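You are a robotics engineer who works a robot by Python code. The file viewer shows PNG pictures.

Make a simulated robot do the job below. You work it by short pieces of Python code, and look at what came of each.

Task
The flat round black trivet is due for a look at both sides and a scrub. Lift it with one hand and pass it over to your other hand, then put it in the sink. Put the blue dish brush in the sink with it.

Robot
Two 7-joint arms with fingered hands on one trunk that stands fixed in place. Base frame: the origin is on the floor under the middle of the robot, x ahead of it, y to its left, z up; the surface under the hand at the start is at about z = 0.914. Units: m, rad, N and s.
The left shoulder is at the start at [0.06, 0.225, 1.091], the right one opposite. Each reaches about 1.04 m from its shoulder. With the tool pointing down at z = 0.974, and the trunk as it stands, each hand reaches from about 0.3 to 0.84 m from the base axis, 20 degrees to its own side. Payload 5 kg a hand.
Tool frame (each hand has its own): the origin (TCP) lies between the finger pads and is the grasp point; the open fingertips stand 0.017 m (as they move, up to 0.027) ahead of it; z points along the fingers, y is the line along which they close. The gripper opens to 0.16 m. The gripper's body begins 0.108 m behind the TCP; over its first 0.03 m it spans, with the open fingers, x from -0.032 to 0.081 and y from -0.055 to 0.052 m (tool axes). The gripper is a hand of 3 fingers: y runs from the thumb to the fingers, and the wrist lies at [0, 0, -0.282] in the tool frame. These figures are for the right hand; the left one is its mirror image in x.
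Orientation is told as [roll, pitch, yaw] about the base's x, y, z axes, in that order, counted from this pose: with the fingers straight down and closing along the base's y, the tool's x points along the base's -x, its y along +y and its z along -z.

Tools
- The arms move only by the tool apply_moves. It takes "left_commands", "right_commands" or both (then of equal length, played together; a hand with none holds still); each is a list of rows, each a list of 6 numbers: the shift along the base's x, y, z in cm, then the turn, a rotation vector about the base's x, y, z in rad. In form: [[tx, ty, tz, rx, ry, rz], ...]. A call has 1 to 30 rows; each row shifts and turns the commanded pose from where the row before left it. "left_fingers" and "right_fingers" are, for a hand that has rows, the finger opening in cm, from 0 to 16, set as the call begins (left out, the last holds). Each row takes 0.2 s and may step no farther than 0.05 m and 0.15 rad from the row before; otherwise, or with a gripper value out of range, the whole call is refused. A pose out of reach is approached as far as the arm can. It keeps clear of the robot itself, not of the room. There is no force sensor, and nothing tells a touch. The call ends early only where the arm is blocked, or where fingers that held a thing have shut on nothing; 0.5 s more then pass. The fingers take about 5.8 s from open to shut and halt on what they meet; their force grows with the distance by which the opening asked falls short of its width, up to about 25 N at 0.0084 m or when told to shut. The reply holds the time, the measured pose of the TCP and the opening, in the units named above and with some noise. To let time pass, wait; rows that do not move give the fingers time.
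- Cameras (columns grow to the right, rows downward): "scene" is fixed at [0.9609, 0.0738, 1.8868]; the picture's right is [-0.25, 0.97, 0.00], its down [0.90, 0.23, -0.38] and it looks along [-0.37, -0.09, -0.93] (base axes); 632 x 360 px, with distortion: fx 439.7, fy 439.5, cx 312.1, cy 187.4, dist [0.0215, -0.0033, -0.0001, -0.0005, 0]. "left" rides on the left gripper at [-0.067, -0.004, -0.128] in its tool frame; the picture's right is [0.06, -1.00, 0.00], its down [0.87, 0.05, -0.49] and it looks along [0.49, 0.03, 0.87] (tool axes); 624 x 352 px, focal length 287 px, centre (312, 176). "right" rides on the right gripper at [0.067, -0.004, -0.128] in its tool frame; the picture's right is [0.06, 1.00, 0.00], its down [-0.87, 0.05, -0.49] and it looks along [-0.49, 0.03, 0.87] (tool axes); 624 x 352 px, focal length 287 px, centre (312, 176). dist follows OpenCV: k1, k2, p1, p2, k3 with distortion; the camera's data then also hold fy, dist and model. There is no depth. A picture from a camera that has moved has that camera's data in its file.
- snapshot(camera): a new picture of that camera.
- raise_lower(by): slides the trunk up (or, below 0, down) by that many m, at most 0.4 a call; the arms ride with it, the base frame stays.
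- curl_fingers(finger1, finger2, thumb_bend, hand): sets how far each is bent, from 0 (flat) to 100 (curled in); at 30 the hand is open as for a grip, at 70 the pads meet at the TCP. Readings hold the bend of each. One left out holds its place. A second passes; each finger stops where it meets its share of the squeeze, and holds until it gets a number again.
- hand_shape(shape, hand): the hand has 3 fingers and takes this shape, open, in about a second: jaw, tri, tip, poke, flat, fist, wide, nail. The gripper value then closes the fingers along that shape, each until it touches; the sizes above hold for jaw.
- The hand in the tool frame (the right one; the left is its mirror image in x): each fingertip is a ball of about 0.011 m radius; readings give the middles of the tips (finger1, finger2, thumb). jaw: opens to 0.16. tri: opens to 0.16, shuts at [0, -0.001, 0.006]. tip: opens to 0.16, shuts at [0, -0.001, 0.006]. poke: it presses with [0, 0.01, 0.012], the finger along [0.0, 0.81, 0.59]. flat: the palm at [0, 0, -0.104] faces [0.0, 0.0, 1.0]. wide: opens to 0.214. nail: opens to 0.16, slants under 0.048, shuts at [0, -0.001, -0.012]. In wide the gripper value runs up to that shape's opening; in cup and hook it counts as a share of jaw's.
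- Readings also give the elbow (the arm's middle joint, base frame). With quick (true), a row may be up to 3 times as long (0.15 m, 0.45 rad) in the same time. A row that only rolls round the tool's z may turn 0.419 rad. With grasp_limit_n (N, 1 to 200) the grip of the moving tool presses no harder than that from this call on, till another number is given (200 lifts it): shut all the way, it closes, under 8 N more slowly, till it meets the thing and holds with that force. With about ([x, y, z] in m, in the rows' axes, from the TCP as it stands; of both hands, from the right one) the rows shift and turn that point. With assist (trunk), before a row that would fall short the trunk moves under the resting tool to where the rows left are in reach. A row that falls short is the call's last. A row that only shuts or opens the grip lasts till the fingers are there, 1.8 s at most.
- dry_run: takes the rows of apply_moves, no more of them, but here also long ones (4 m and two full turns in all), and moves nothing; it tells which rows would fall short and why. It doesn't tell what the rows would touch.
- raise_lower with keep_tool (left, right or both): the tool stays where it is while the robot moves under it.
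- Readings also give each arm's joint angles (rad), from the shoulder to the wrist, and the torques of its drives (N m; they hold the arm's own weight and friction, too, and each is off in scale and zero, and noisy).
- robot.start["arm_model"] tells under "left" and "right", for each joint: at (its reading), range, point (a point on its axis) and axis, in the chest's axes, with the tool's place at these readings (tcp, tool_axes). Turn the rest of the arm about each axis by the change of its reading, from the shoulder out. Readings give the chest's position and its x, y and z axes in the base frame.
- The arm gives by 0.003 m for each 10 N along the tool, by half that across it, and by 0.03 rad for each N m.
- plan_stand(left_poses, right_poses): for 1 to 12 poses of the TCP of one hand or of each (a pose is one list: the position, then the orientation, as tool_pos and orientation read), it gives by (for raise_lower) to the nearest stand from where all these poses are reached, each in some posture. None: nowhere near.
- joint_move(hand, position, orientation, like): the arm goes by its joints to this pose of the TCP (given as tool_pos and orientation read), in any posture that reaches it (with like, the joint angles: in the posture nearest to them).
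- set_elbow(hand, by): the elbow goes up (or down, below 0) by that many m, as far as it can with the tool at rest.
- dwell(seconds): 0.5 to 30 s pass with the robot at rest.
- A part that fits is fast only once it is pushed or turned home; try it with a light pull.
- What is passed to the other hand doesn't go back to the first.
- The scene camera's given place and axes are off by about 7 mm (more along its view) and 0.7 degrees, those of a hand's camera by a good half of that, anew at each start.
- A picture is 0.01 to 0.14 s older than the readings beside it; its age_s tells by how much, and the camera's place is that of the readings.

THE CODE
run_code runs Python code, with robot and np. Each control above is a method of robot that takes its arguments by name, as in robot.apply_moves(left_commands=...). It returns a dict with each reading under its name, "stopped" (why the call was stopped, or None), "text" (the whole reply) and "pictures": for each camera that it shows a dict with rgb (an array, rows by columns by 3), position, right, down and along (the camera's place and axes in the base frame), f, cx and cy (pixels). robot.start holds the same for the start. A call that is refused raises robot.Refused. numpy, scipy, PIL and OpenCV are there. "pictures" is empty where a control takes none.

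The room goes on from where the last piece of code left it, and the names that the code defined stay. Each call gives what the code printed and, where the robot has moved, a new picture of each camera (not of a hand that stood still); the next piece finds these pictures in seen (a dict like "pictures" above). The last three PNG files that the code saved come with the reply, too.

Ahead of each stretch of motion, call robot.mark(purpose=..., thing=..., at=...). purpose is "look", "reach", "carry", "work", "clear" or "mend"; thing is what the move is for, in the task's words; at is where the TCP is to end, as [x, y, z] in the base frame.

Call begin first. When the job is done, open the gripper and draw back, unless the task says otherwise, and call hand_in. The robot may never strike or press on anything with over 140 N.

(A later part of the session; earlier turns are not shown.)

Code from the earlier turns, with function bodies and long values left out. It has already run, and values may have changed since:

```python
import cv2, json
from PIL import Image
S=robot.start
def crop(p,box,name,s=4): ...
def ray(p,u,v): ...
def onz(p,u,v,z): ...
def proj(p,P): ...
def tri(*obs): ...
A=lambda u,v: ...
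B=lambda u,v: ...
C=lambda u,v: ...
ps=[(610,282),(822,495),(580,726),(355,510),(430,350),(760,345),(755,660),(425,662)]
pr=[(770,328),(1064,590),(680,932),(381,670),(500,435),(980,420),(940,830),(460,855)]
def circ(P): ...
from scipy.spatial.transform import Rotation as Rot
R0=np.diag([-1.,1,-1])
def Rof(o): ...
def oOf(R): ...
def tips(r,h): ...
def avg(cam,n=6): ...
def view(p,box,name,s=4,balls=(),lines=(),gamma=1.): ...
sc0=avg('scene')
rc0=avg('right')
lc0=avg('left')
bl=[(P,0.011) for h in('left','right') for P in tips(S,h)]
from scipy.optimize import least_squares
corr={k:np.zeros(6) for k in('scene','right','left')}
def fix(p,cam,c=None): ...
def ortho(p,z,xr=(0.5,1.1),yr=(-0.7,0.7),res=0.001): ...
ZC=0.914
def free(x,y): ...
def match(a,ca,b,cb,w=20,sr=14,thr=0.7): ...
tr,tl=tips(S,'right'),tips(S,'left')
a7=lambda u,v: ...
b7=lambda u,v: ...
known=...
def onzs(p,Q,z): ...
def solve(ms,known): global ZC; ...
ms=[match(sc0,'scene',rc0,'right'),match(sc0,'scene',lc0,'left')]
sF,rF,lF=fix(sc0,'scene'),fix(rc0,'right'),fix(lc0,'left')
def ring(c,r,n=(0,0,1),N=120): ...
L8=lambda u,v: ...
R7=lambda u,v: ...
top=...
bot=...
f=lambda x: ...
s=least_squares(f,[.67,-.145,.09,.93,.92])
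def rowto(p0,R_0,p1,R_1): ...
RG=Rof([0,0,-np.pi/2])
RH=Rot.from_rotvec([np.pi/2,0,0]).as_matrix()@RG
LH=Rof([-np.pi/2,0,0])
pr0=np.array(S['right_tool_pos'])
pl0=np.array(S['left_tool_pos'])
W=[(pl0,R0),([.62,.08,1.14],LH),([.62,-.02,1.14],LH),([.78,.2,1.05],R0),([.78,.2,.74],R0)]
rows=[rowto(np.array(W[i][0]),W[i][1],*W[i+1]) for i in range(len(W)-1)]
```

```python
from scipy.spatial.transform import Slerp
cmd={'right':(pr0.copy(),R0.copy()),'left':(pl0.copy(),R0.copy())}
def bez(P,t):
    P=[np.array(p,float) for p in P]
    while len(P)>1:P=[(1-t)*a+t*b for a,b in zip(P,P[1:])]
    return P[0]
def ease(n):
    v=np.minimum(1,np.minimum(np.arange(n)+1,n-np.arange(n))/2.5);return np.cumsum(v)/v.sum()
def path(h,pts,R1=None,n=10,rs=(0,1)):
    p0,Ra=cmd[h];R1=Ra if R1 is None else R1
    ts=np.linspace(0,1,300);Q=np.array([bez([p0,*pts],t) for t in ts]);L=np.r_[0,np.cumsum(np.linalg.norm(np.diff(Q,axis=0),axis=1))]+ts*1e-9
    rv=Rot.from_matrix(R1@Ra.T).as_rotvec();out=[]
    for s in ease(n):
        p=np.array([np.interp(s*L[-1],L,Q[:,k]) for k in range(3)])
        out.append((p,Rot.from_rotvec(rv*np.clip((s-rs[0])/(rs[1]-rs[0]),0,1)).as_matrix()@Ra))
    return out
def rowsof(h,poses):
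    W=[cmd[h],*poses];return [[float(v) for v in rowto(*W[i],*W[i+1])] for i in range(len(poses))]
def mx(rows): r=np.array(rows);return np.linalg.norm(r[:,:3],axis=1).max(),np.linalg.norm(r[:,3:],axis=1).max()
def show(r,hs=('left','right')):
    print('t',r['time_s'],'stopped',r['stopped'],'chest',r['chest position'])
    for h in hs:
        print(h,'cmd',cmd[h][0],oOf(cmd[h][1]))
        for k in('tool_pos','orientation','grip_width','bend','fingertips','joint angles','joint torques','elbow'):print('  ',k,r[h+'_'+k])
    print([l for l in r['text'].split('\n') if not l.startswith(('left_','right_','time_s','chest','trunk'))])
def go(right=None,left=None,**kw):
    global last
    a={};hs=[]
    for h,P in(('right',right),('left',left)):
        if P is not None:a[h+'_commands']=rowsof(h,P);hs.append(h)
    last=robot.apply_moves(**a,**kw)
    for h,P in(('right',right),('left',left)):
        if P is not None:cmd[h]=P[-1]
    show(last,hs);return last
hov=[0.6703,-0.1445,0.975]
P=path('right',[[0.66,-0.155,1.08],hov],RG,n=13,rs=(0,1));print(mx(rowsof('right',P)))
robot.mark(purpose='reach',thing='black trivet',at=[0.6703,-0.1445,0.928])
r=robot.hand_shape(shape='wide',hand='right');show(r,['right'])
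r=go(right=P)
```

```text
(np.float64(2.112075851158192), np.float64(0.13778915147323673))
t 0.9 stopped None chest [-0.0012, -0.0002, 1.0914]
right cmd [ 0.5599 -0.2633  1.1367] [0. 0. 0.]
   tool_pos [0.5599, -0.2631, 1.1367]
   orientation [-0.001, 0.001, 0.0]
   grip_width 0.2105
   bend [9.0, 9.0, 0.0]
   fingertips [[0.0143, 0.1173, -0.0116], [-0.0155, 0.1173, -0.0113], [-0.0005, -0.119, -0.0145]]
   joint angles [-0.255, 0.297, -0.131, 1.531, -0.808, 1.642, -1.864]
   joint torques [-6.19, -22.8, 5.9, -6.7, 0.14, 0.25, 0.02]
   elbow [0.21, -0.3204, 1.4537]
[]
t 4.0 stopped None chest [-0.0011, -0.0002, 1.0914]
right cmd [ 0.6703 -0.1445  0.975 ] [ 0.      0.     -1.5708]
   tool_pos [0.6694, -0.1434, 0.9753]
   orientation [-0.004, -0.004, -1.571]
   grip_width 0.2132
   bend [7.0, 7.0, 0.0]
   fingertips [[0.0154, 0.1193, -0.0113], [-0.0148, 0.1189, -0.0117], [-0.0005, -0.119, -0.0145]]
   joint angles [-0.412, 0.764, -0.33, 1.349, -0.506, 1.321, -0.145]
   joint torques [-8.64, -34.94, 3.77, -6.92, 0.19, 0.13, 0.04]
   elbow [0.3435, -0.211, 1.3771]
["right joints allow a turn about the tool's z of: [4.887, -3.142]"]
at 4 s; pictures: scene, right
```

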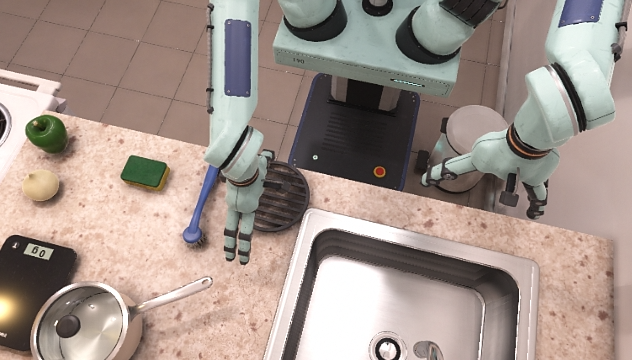

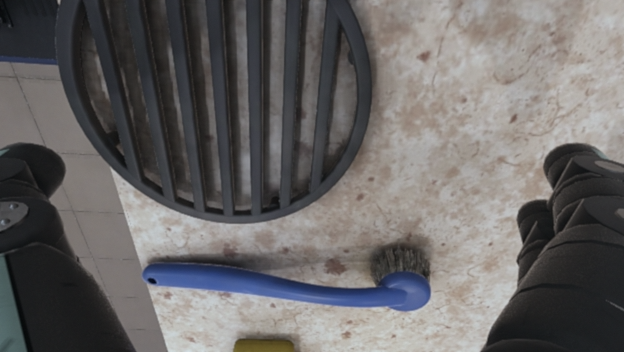

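```python
sc1=avg('scene');rc1=avg('right');lc1=avg('left')
sF,rF,lF=fix(sc1,'scene'),fix(rc1,'right'),fix(lc1,'left')
def fitring(p,c0,r0,z,thr=None,ang=(0,360),span=0.012):
    g=cv2.cvtColor(p['rgb'],cv2.COLOR_RGB2GRAY).astype(np.float32);pts=[]
    rs=np.linspace(r0-span,r0+span,97)
    for t in np.radians(np.arange(*ang,4)):
        Q=np.c_[c0[0]+rs*np.cos(t),c0[1]+rs*np.sin(t),np.full(len(rs),z)];q=proj(p,Q).astype(np.float32)
        if q.min()<1 or q[:,0].max()>g.shape[1]-2 or q[:,1].max()>g.shape[0]-2:continue
        v=cv2.remap(g,q[None,:,0],q[None,:,1],cv2.INTER_LINEAR)[0];d=np.gradient(cv2.GaussianBlur(v[None],(0,0),2)[0])
        k=d.argmax()
        if v[-10:].mean()>90:pts.append(Q[k])
    pts=np.array(pts)
    s=least_squares(lambda x:np.linalg.norm(pts[:,:2]-x[:2],axis=1)-x[2],[*c0,r0],loss='cauchy',f_scale=0.0007)
    return s.x,len(pts),np.median(abs(s.fun))
c=circ([onz(rF,*q,0.9305) for q in[(56,30),(80,125),(150,200),(240,223),(330,187),(372,90),(350,5)]]);print(c)
for p in(rF,sF): print(fitring(p,c[0],0.0894,0.9305))
x=fitring(rF,c[0],0.0894,0.9305)[0]
ls=[ring([*x[:2],0.9308],0.0894),ring([*x[:2],0.9245],0.0894)]
view(rF,(0,0,624,352),'a.png',2,lines=ls,gamma=.7)
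view(sF,(170,130,350,280),'b.png',6,lines=ls[:1])
view(lF,(470,0,624,170),'c.png',6,lines=ls,gamma=.6)
```

```text
(array([ 0.618 , -0.1259]), np.float64(0.08984683639632983), array([-0.0004, -0.0007,  0.0016, -0.0005, -0.0009,  0.0005,  0.0003]))
(array([ 0.6182, -0.1257,  0.0899]), 56, np.float64(6.915977461456613e-05))
(array([ 0.6219, -0.1271,  0.09  ]), 79, np.float64(0.0013891087344199832))
at 4 s; pictures: a.png, b.png, c.png
```

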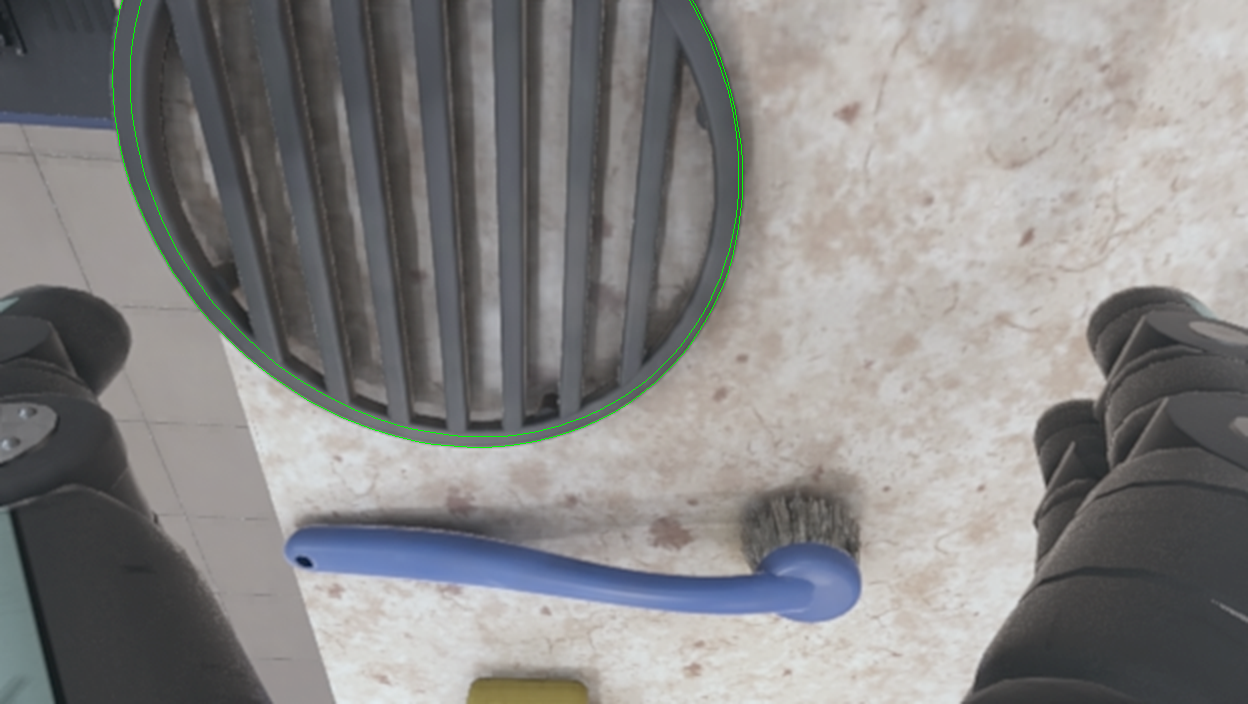

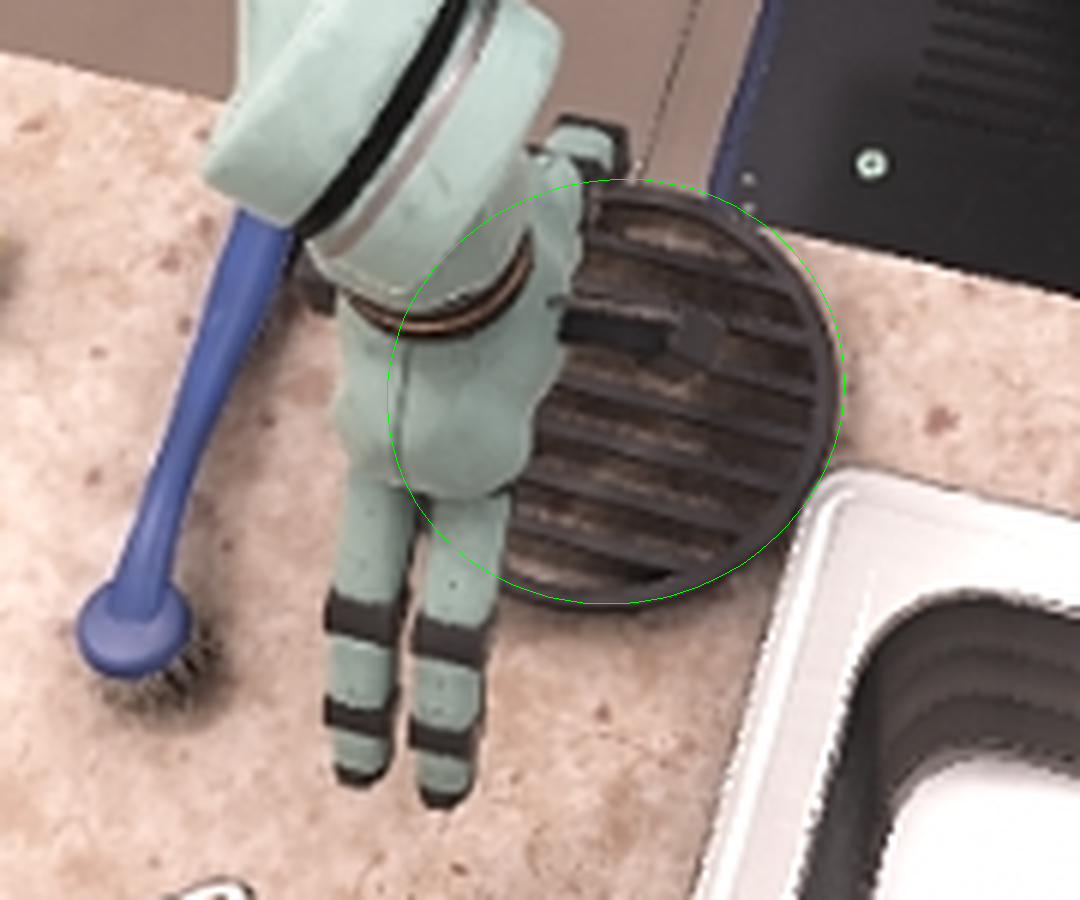

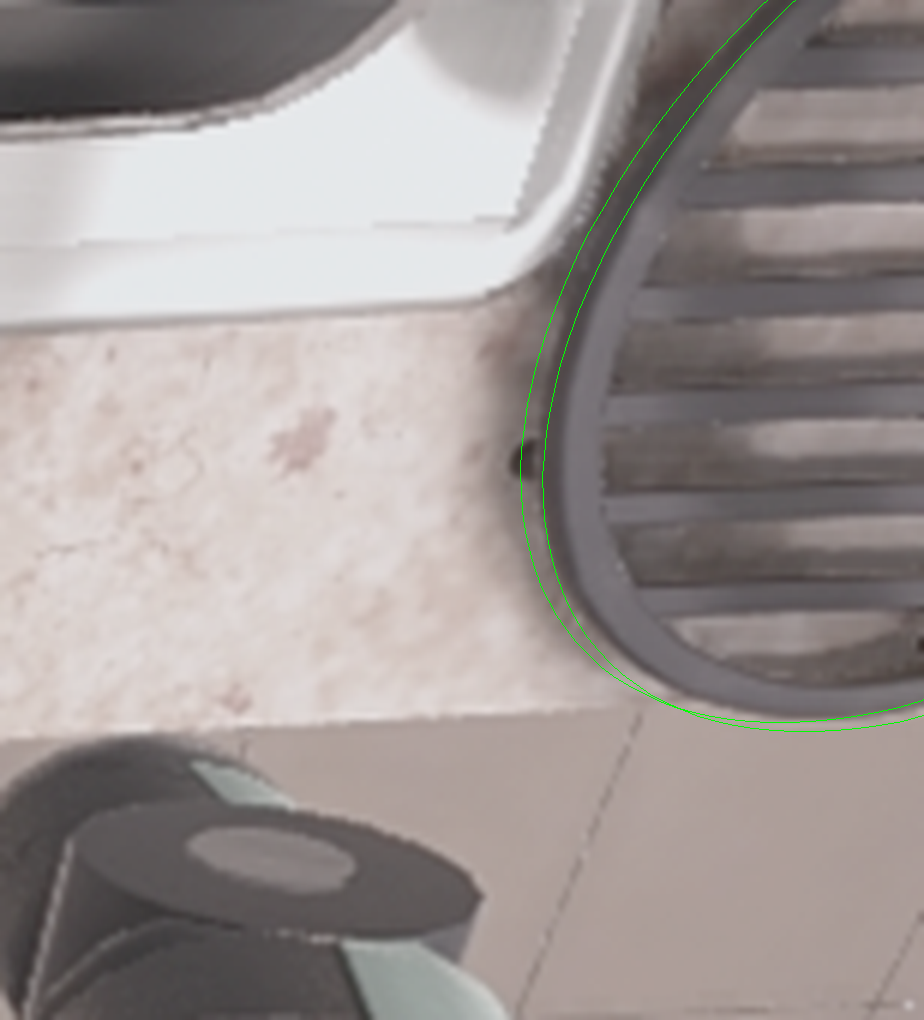

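```python
free0=free
def free(x,y): return free0(x,y) and np.hypot(x-0.62,y+0.128)>0.115
ms=ms[:2]+[match(rc0,'right',rc1,'right'),match(sc0,'scene',rc1,'right')]
print([len(m[-1]) for m in ms]);solve(ms,known)
sF,rF,lF=fix(sc1,'scene'),fix(rc1,'right'),fix(lc1,'left')
for z in(.928,.930,.932,.934):
    print(z,fitring(rF,[.62,-.128],0.0894,z)[0],fitring(sF,[.62,-.128],0.0894,z,ang=(0,170),span=.008)[0])
L6=lambda u,v:(470+(u+.5)/6-.5,(v+.5)/6-.5)
x=fitring(rF,c[0],0.0894,0.9305)[0]
ls=[ring([*x[:2],0.9305],x[2]),ring([*x[:2],0.9235],x[2])]
view(sF,(170,130,350,280),'b.png',6,lines=ls[:1])
view(lF,(470,0,624,170),'c.png',6,lines=ls,gamma=.6)
s0,r0=fix(sc0,'scene'),fix(rc0,'right')
print('hole',tri((s0,*A(343,138)),(r0,*B(190,137)),(rF,*C(304,561))))
print('head',tri((s0,*A(194,627)),(r0,*B(234,940)),(rF,*C(809,583))))
```

```text
[239, 147, 52, 55]
{'scene': array([-0.007 ,  0.0023, -0.0011,  0.0087, -0.0046,  0.0064]), 'right': array([0.0044, 0.001 , 0.0016, 0.005 , 0.0034, 0.0022]), 'left': array([ 0.0021,  0.0028, -0.003 , -0.0027,  0.002 , -0.0052])} 0.915240226684693 14.58703755307947 1017
0.928 [ 0.6203 -0.1274  0.0915] [ 0.6208 -0.1269  0.0909]
0.93 [ 0.6209 -0.1268  0.0904] [ 0.6214 -0.1262  0.0903]
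0.932 [ 0.6215 -0.1262  0.0894] [ 0.6223 -0.1259  0.0905]
0.934 [ 0.6221 -0.1256  0.0883] [ 0.6228 -0.1259  0.0904]
hole (array([ 0.5465, -0.2855,  0.9287]), [0.0005544570591205112, 0.00032025318705894526, 0.0003420461761985553])
head (array([ 0.7593, -0.2672,  0.9443]), [9.849962177575608e-05, 0.0001985001097521169, 0.00023336556920566876])
at 4 s; pictures: b.png, c.png
```

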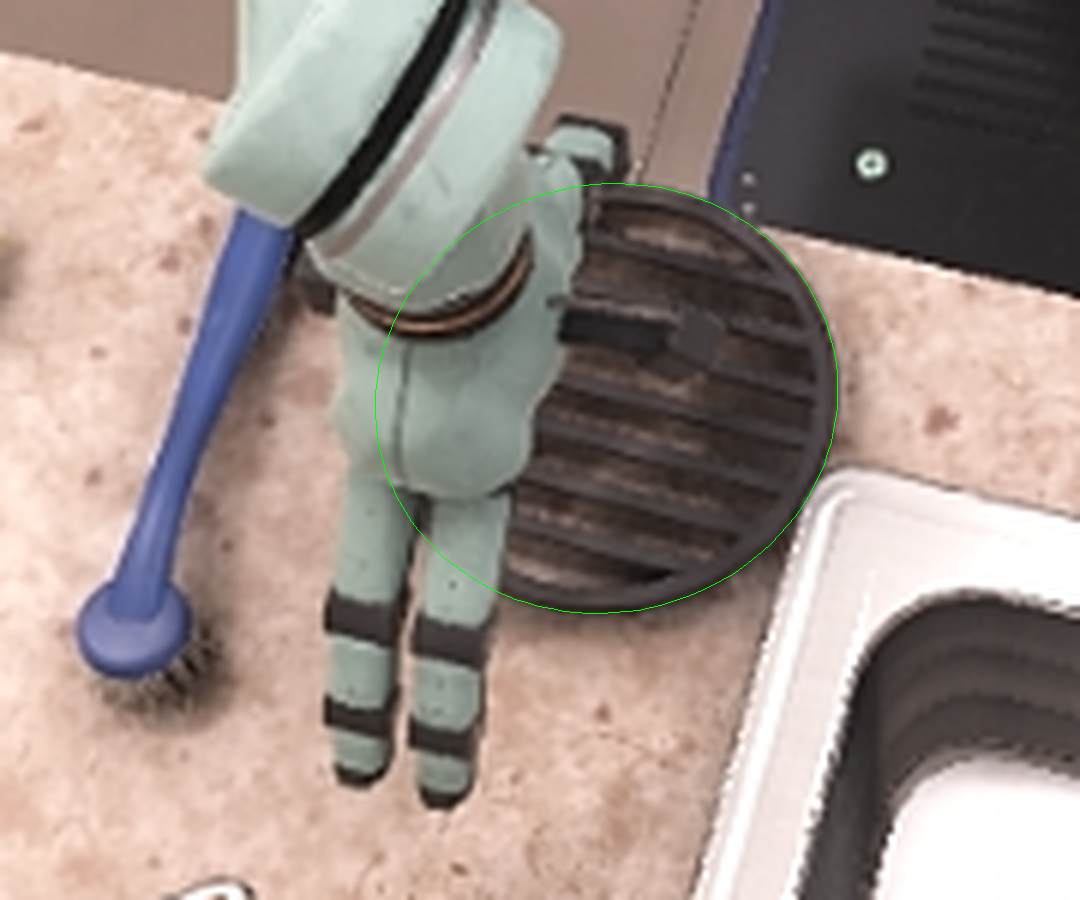

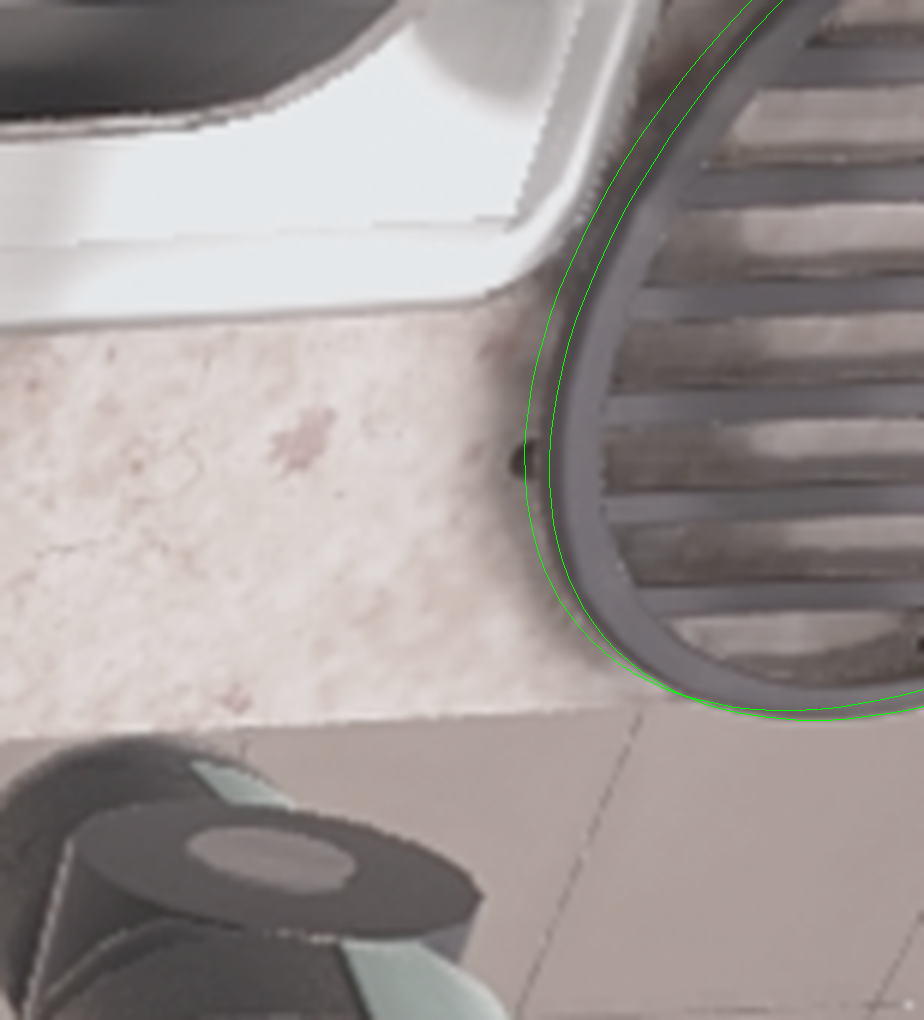

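```python
g=[0.6218,-0.1270,0.9285]
robot.mark(purpose='reach',thing='black trivet',at=g)
P=path('right',[[g[0],g[1],0.972],[g[0],g[1],0.968],g],n=8)
r=go(right=P,right_fingers=20)
p=fix(avg('right',3),'right');print(fitring(p,g[:2],0.0894,0.932,span=.008))
view(p,(0,0,624,352),'a.png',2,lines=[ring([.6215,-.1262,.932],.0894)],balls=[(t,.011) for t in tips(r,'right')],gamma=.7)
```

```text
t 5.9 stopped None chest [-0.0013, -0.0001, 1.0914]
right cmd [ 0.6218 -0.127   0.9285] [ 0.      0.     -1.5708]
   tool_pos [0.621, -0.1261, 0.929]
   orientation [-0.004, -0.002, -1.569]
   grip_width 0.1999
   bend [15.0, 15.0, 0.0]
   fingertips [[0.0153, 0.1101, -0.0072], [-0.0147, 0.1098, -0.008], [-0.0001, -0.1121, -0.0089]]
   joint angles [-0.456, 0.721, -0.325, 1.597, -0.459, 1.091, 0.007]
   joint torques [-8.12, -32.0, 3.18, -6.92, 0.24, 0.1, 0.09]
   elbow [0.3268, -0.2089, 1.3914]
["right joints allow a turn about the tool's z of: [4.887, -3.316]"]
(array([ 0.6213, -0.1267,  0.0896]), 64, np.float64(5.410582950027276e-05))
at 6 s; pictures: scene, right, a.png
```

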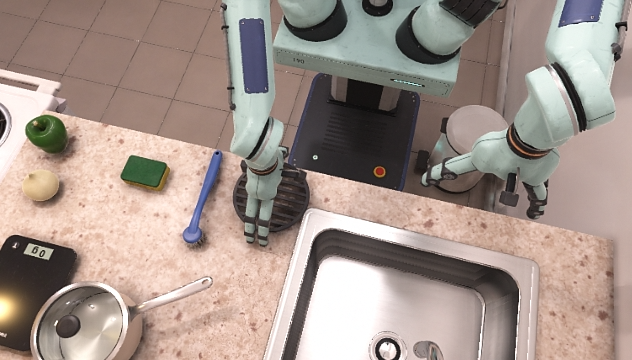

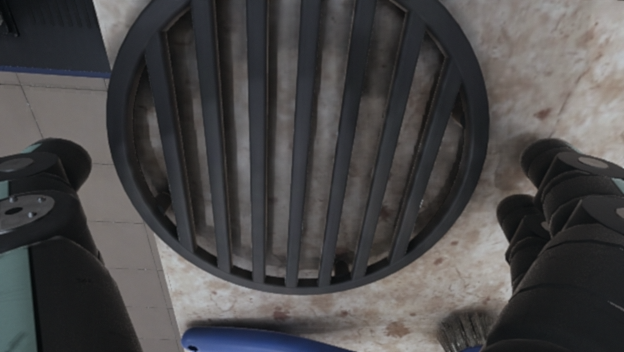

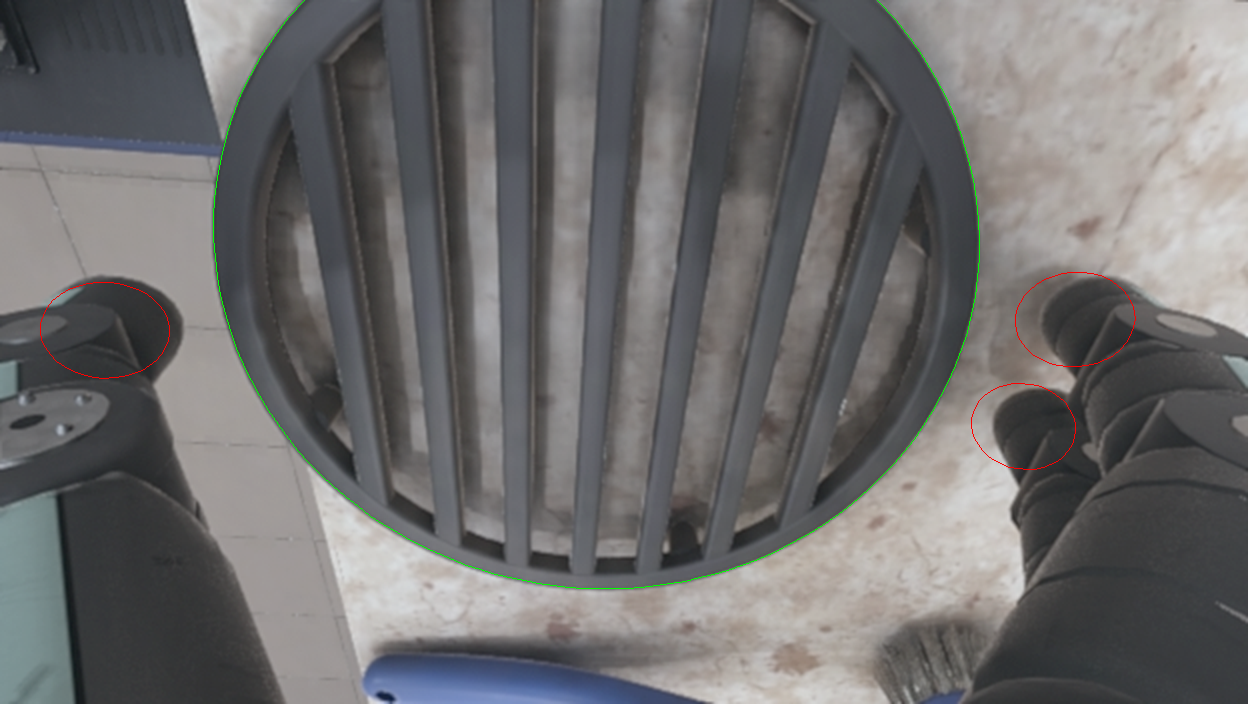

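```python
g=[0.6218,-0.1272,0.9245]
robot.mark(purpose='reach',thing='black trivet',at=g)
P=[(np.array(g),RG)]*7
r=go(right=P,right_fingers=0)
p=fix(avg('right',3),'right');print(fitring(p,g[:2],0.0894,0.932,span=.008));print(tips(r,'right'))
view(p,(0,0,624,352),'a.png',2,lines=[ring([.6215,-.1262,.932],.0894)],balls=[(t,.011) for t in tips(r,'right')],gamma=.7)
view(fix(avg('left',3),'left'),(470,0,624,200),'b.png',5,gamma=.6)
```

```text
t 7.8 stopped None chest [-0.0012, -0.0001, 1.0914]
right cmd [ 0.6218 -0.1272  0.9245] [ 0.      0.     -1.5708]
   tool_pos [0.6227, -0.1255, 0.9266]
   orientation [0.007, -0.001, -1.568]
   grip_width 0.1784
   bend [28.0, 27.0, 11.0]
   fingertips [[0.0153, 0.0944, 0.0045], [-0.0154, 0.0946, 0.0041], [0.0003, -0.1034, -0.0019]]
   joint angles [-0.454, 0.719, -0.326, 1.606, -0.457, 1.072, 0.014]
   joint torques [-7.64, -29.69, 3.22, -4.75, 0.39, 0.54, 0.08]
   elbow [0.3268, -0.2089, 1.3914]
["right joints allow a turn about the tool's z of: [4.887, -3.316]"]
(array([ 0.6203, -0.1276,  0.0897]), 52, np.float64(9.078596152204549e-05))
[[ 0.7171 -0.1099  0.9227]
 [ 0.7174 -0.1406  0.9232]
 [ 0.5193 -0.1255  0.9278]]
at 8 s; pictures: scene, right, a.png, b.png
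```

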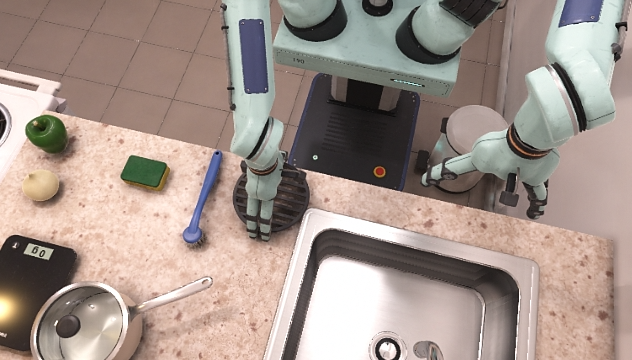

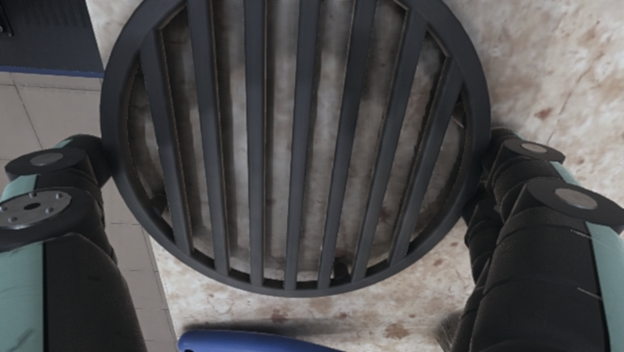

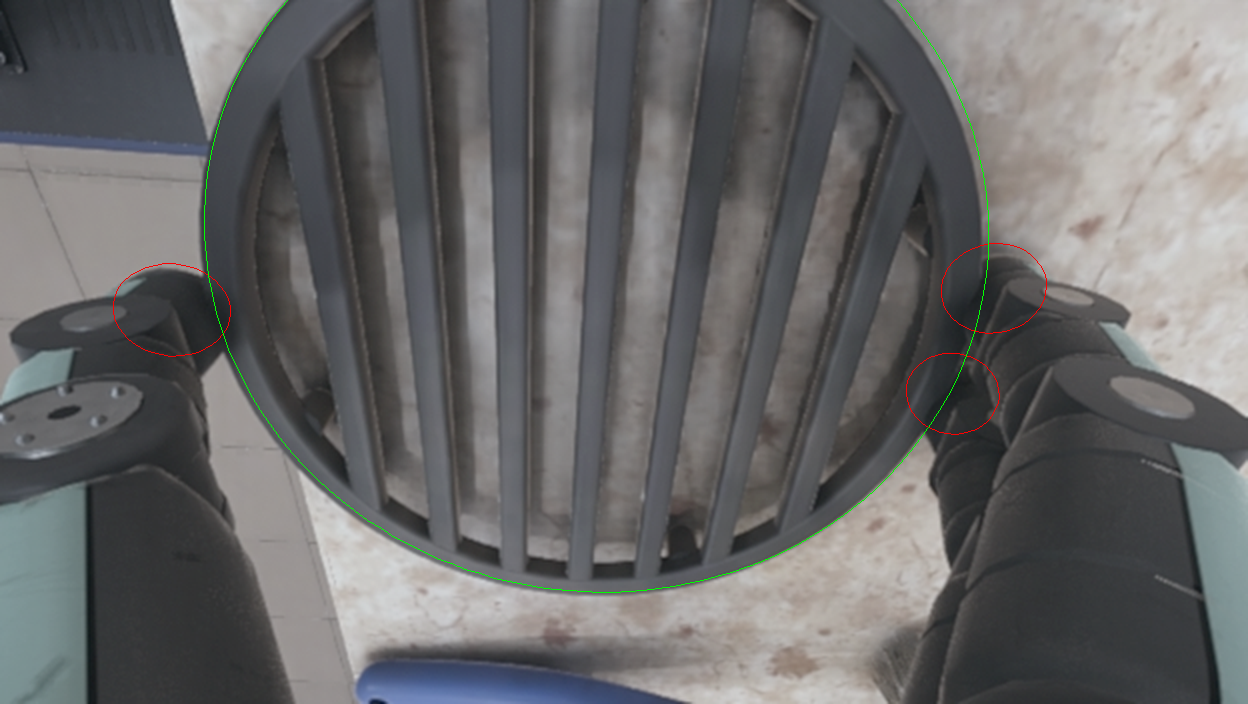

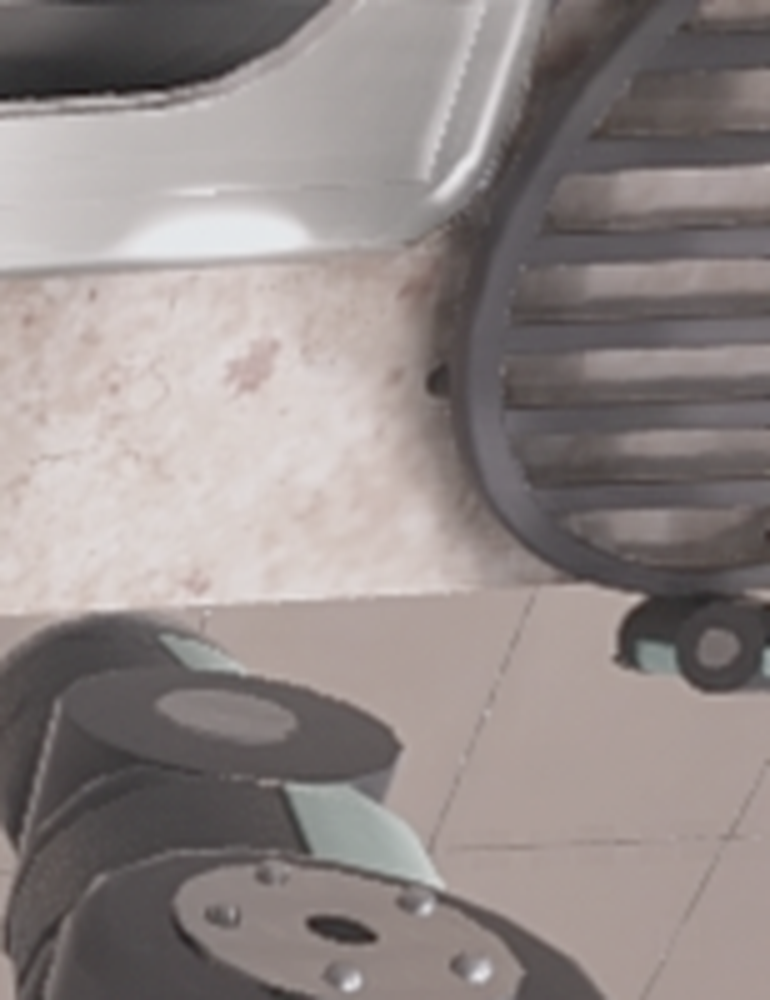

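```python
up=[0.628,-0.1272,0.985]
robot.mark(purpose='carry',thing='black trivet',at=up)
r=go(right=path('right',[[g[0],g[1],0.96],up],n=6))
def fit3(p,q0,x0,extra=()):
    # circle of known radius: centre and tilt from edge pixels
    def f(x):
        n=Rot.from_rotvec(x[3:]).apply(q0);o=[]
        for pp,Q in p:
            for u,v in Q:
                a,d=ray(pp,u,v);X=a+d*((x[:3]-a)@n)/(d@n);o.append(np.linalg.norm(X-x[:3])-0.0895)
        return np.r_[o,1e-3*x[3:]]
    s=least_squares(f,np.r_[x0,0,0,0],loss='cauchy',f_scale=0.0005)
    return s.x[:3],Rot.from_rotvec(s.x[3:]).apply(q0),np.median(abs(s.fun)),len(s.fun)
def edges(p,c,n,span=0.008,thr=75):
    gI=cv2.cvtColor(p['rgb'],cv2.COLOR_RGB2GRAY).astype(np.float32);out=[];rs=np.linspace(.0895-span,.0895+span,97)
    for d in ring([0,0,0],1,n,91)[:-1]:
        q=proj(p,np.array(c)+np.outer(rs,d)).astype(np.float32)
        if q.min()<1 or q[:,0].max()>gI.shape[1]-2 or q[:,1].max()>gI.shape[0]-2:continue
        v=cv2.remap(gI,q[None,:,0],q[None,:,1],cv2.INTER_LINEAR)[0];dd=np.gradient(cv2.GaussianBlur(v[None],(0,0),2)[0])
        if v[-10:].mean()>thr:out.append(q[dd.argmax()])
    return np.array(out)
rc2=avg('right',3);p=fix(rc2,'right');c0=np.array(r['right_tool_pos'])+[-.002,0,.005]
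cc,nn,e,k=fit3([(p,edges(p,c0,[0,0,1]))],[0,0,1],c0);print(cc,nn,e,k)
Rr=Rof(r['right_orientation']);cT=Rr.T@(cc-r['right_tool_pos']);nT=Rr.T@nn;print('in tool',cT,nT)
view(p,(0,0,624,352),'a.png',2,lines=[ring(cc,.0895,nn)],gamma=.7)
view(fix(avg('left',3),'left'),(470,0,624,200),'b.png',5,gamma=.6)
```

```text
t 9.4 stopped None chest [-0.0009, -0.0002, 1.0914]
right cmd [ 0.628  -0.1272  0.985 ] [ 0.      0.     -1.5708]
   tool_pos [0.6278, -0.1254, 0.9873]
   orientation [-0.003, -0.002, -1.569]
   grip_width 0.168
   bend [29.0, 29.0, 11.0]
   fingertips [[0.0151, 0.093, 0.0048], [-0.0148, 0.0926, 0.0058], [0.0003, -0.1034, -0.0019]]
   joint angles [-0.482, 0.67, -0.33, 1.511, -0.51, 1.258, -0.056]
   joint torques [-9.68, -34.65, 3.94, -7.88, 0.01, 0.16, 0.02]
   elbow [0.3123, -0.2146, 1.4048]
["right joints allow a turn about the tool's z of: [4.887, -3.142]"]
[ 0.6261 -0.1258  0.9906] [0.0006 0.0228 0.9997] 0.00015549949593565704 47
in tool [-0.0004 -0.0017 -0.0033] [ 0.0208 -0.0024 -0.9998]
at 9 s; pictures: scene, right, a.png, b.png
```

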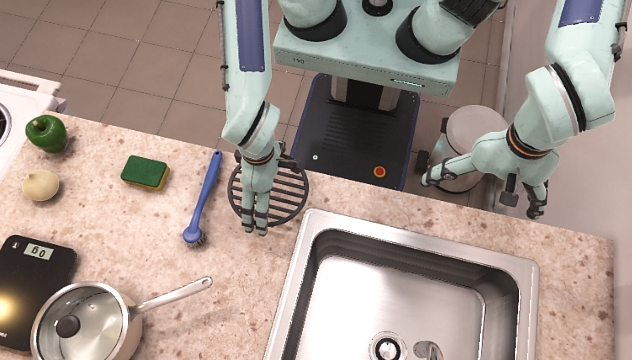

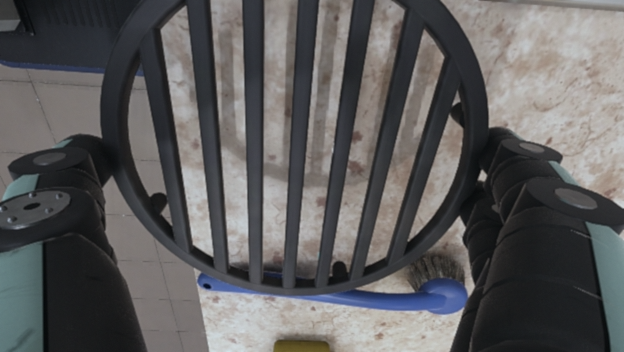

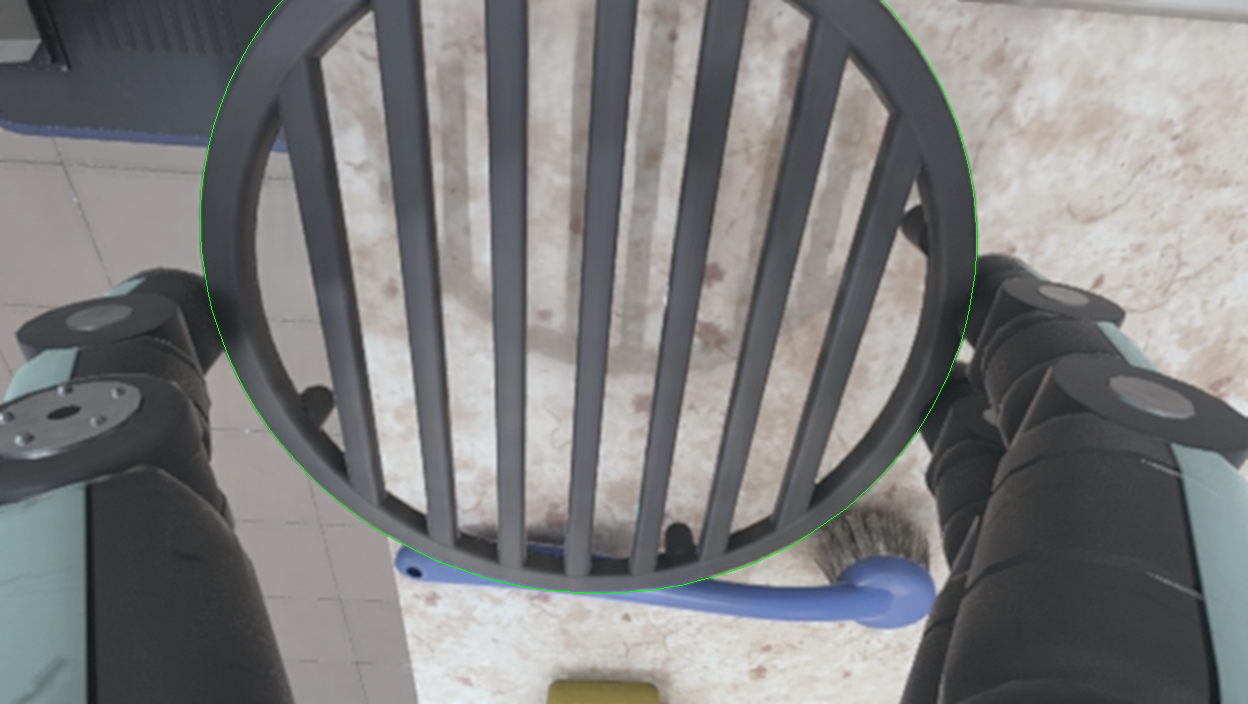

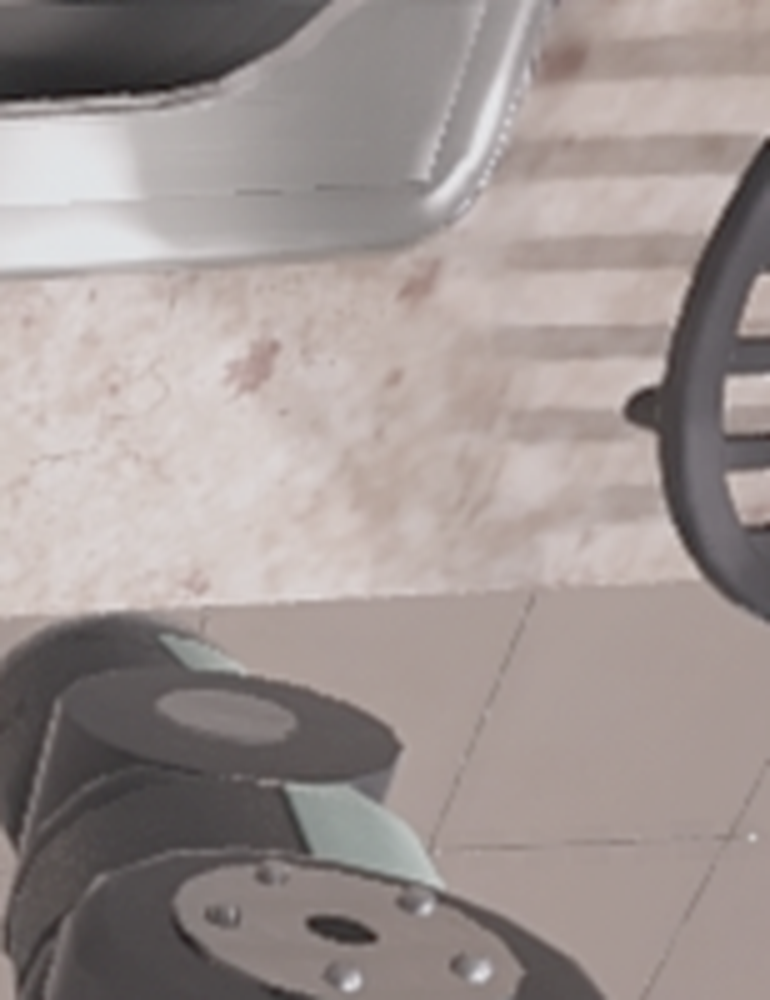

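```python
AM=S['arm_model'];CH=np.array(S['chest position'])
def fk(h,q):
    m=AM[h];Rm=np.eye(3);t=np.zeros(3);pts=[];ax=[]
    for i in range(7):
        p=np.array(m['point'][i]);a=np.array(m['axis'][i]);a=a/np.linalg.norm(a)
        pts.append(Rm@p+t+CH);ax.append(Rm@a)
        Ri=Rot.from_rotvec(a*(q[i]-m['at'][i])).as_matrix();t=t+Rm@(p-Ri@p);Rm=Rm@Ri
    return Rm@m['tcp']+t+CH,Rm@np.array(m['tool_axes']).T,np.array(pts),np.array(ax)
def sim(h,q,poses,every=2):
    q=np.array(q,float)
    for k,(p,Rt) in enumerate(poses):
        for it in range(30):
            x,Rm,pts,ax=fk(h,q);e=np.r_[p-x,Rot.from_matrix(Rt@Rm.T).as_rotvec()]
            J=np.r_[np.cross(ax,x-pts).T,ax.T];q+=.5*J.T@np.linalg.solve(J@J.T+1e-5*np.eye(6),e)
        if k%every==0 or k==len(poses)-1:print(h,k,q.round(2),'elbow',pts[3].round(2),'wrist',pts[5].round(2),'sv %.3f err %.4f'%(np.linalg.svd(J)[1][-1],np.linalg.norm(e)))
    return q
HO=np.array([0.66,-0.05,1.12]);LP=HO+[-0.002,0.07,0.002]
PR=path('right',[[0.64,-0.115,1.09],HO],RH,n=15);PL=path('left',[LP],LH,n=15)
print(mx(rowsof('right',PR)),mx(rowsof('left',PL)))
sim('right',last['right_joint angles'],PR);sim('left',last['left_joint angles'],PL)
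print(robot.dry_run(right_commands=rowsof('right',PR),left_commands=rowsof('left',PL))['text'])
```

```text
(np.float64(1.239974554492272), np.float64(0.11722360647723122)) (np.float64(1.9722472998830016), np.float64(0.11722360647723122))
right 0 [-0.45  0.66 -0.31  1.51 -0.47  1.25 -0.09] elbow [ 0.31 -0.23  1.41] wrist [ 0.63 -0.14  1.27] sv 0.157 err 0.0000
right 2 [-0.31  0.6  -0.22  1.51 -0.31  1.25 -0.24] elbow [ 0.31 -0.27  1.41] wrist [ 0.63 -0.19  1.28] sv 0.158 err 0.0000
right 4 [-0.16  0.56 -0.12  1.49 -0.12  1.29 -0.42] elbow [ 0.3 -0.3  1.4] wrist [ 0.63 -0.25  1.28] sv 0.158 err 0.0000
right 6 [-0.01  0.57 -0.03  1.48  0.06  1.35 -0.59] elbow [ 0.31 -0.33  1.39] wrist [ 0.64 -0.3   1.27] sv 0.159 err 0.0000
right 8 [ 0.11  0.6   0.06  1.47  0.22  1.42 -0.74] elbow [ 0.32 -0.36  1.37] wrist [ 0.64 -0.33  1.24] sv 0.161 err 0.0000
right 10 [ 0.22  0.65  0.14  1.47  0.37  1.49 -0.89] elbow [ 0.33 -0.38  1.35] wrist [ 0.65 -0.34  1.2 ] sv 0.164 err 0.0000
right 12 [ 0.29  0.74  0.23  1.48  0.51  1.55 -1.02] elbow [ 0.35 -0.39  1.32] wrist [ 0.66 -0.34  1.15] sv 0.167 err 0.0000
right 14 [ 0.33  0.8   0.29  1.48  0.58  1.58 -1.1 ] elbow [ 0.36 -0.4   1.3 ] wrist [ 0.66 -0.33  1.12] sv 0.169 err 0.0000
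left 0 [-0.15  0.44 -0.03  1.2  -0.89  1.87  1.11] elbow [0.26 0.32 1.43] wrist [0.62 0.28 1.46] sv 0.116 err 0.0000
left 2 [-0.06  0.45  0.03  1.2  -0.67  1.81  1.1 ] elbow [0.27 0.33 1.42] wrist [0.62 0.3  1.44] sv 0.118 err 0.0000
left 4 [ 0.04  0.46  0.09  1.25 -0.42  1.72  1.07] elbow [0.27 0.35 1.41] wrist [0.63 0.33 1.41] sv 0.126 err 0.0000
left 6 [ 0.13  0.49  0.15  1.31 -0.17  1.62  1.02] elbow [0.28 0.36 1.4 ] wrist [0.63 0.34 1.36] sv 0.138 err 0.0000
left 8 [0.21 0.54 0.21 1.38 0.07 1.53 0.93] elbow [0.29 0.38 1.38] wrist [0.64 0.35 1.3 ] sv 0.149 err 0.0000
left 10 [0.29 0.62 0.29 1.45 0.3  1.47 0.8 ] elbow [0.32 0.39 1.36] wrist [0.65 0.34 1.24] sv 0.159 err 0.0000
left 12 [0.35 0.74 0.38 1.49 0.49 1.44 0.65] elbow [0.34 0.4  1.32] wrist [0.65 0.32 1.17] sv 0.165 err 0.0000
left 14 [0.38 0.83 0.44 1.51 0.58 1.44 0.55] elbow [0.36 0.41 1.29] wrist [0.66 0.3  1.12] sv 0.167 err 0.0000
every row is in reach
left fingertips at the last pose, as now bent (base frame): [[0.672, 0.014, 1.032], [0.642, 0.014, 1.032], [0.657, 0.015, 1.215]]
right fingertips at the last pose, as now bent (base frame): [[0.753, -0.044, 1.136], [0.753, -0.044, 1.106], [0.557, -0.051, 1.121]]
at 9 s; pictures: scene
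```

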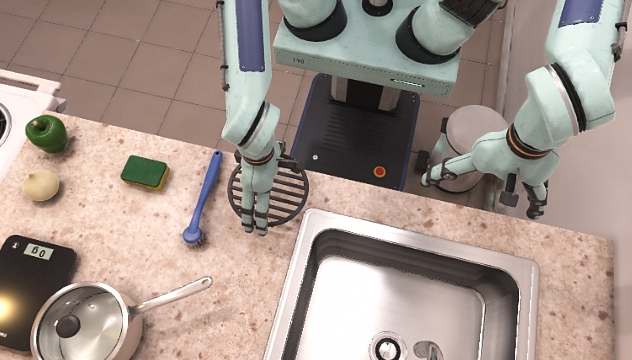

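```python
robot.mark(purpose='carry',thing='black trivet',at=HO.tolist())
r=robot.hand_shape(shape='wide',hand='left')
r=go(right=PR,left=PL)
rc3=avg('right',4);lc3=avg('left',4);sc3=avg('scene',4)
Rr=Rof(r['right_orientation']);c0=r['right_tool_pos']+Rr@cT;n0=Rr@nT
p=fix(rc3,'right');cc,nn,e,k=fit3([(p,edges(p,c0,n0))],n0,c0);print(cc,nn,e,k)
print('in tool',Rr.T@(cc-r['right_tool_pos']),Rr.T@nn)
pl=fix(lc3,'left');c2,n2,e,k=fit3([(pl,edges(pl,cc-nn*.007,nn))],nn,cc-nn*.007);print('left sees',c2,n2,e,k)
bl=[(t,.011) for h in('left','right') for t in tips(r,h)]
view(p,(0,0,624,352),'a.png',2,lines=[ring(cc,.0895,nn)],balls=bl,gamma=.7)
view(pl,(0,0,624,352),'b.png',2,lines=[ring(cc-nn*.007,.0895,nn)],balls=bl,gamma=.7)
view(fix(sc3,'scene'),(200,90,420,260),'c.png',5,lines=[ring(cc,.0895,nn)],balls=bl)
```

```text
t 13.8 stopped None chest [-0.001, -0.0003, 1.0911]
code6:35: UserWarning: Gimbal lock detected. Setting third angle to zero since it is not possible to uniquely determine all angles.
  show(last,hs);return last
right cmd [ 0.66 -0.05  1.12] [1.5708 1.5708 0.    ]
   tool_pos [0.6609, -0.0489, 1.1208]
   orientation [2.23, 1.569, 0.662]
   grip_width 0.1686
   bend [30.0, 29.0, 8.0]
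   fingertips [[0.0142, 0.0907, 0.0047], [-0.0143, 0.0918, 0.0049], [-0.0004, -0.1037, -0.0028]]
   joint angles [0.319, 0.794, 0.271, 1.482, 0.588, 1.597, -1.112]
   joint torques [-10.29, -41.24, 12.76, -5.52, 3.92, 1.91, 0.15]
   elbow [0.3591, -0.3934, 1.3001]
left cmd [0.658 0.02  1.122] [-1.5708  0.      0.    ]
   tool_pos [0.6579, 0.0207, 1.122]
   orientation [-1.57, -0.002, 0.0]
   grip_width 0.214
   bend [8.0, 8.0, 0.0]
   fingertips [[-0.0145, 0.1181, -0.0111], [0.0148, 0.1183, -0.0117], [-0.0006, -0.1193, -0.0145]]
   joint angles [0.374, 0.819, 0.428, 1.513, 0.586, 1.438, 0.548]
   joint torques [-10.1, -28.19, 8.69, -7.44, 1.43, 1.31, -0.06]
   elbow [0.3608, 0.4077, 1.2912]
["left joints allow a turn about the tool's z of: [4.712, -3.316]", "right joints allow a turn about the tool's z of: [4.887, -3.142]"]
[ 0.6581 -0.0537  1.1207] [ 0.0086 -0.9999  0.0135] 5.41860969139607e-05 55
in tool [-0.0001 -0.0028 -0.0048] [ 0.0146  0.0058 -0.9999]
left sees [ 0.6575 -0.0442  1.1215] [ 0.0106 -0.9999  0.0118] 0.00010189090014315477 56
at 14 s; pictures: scene, right, left, a.png, b.png, c.png
```

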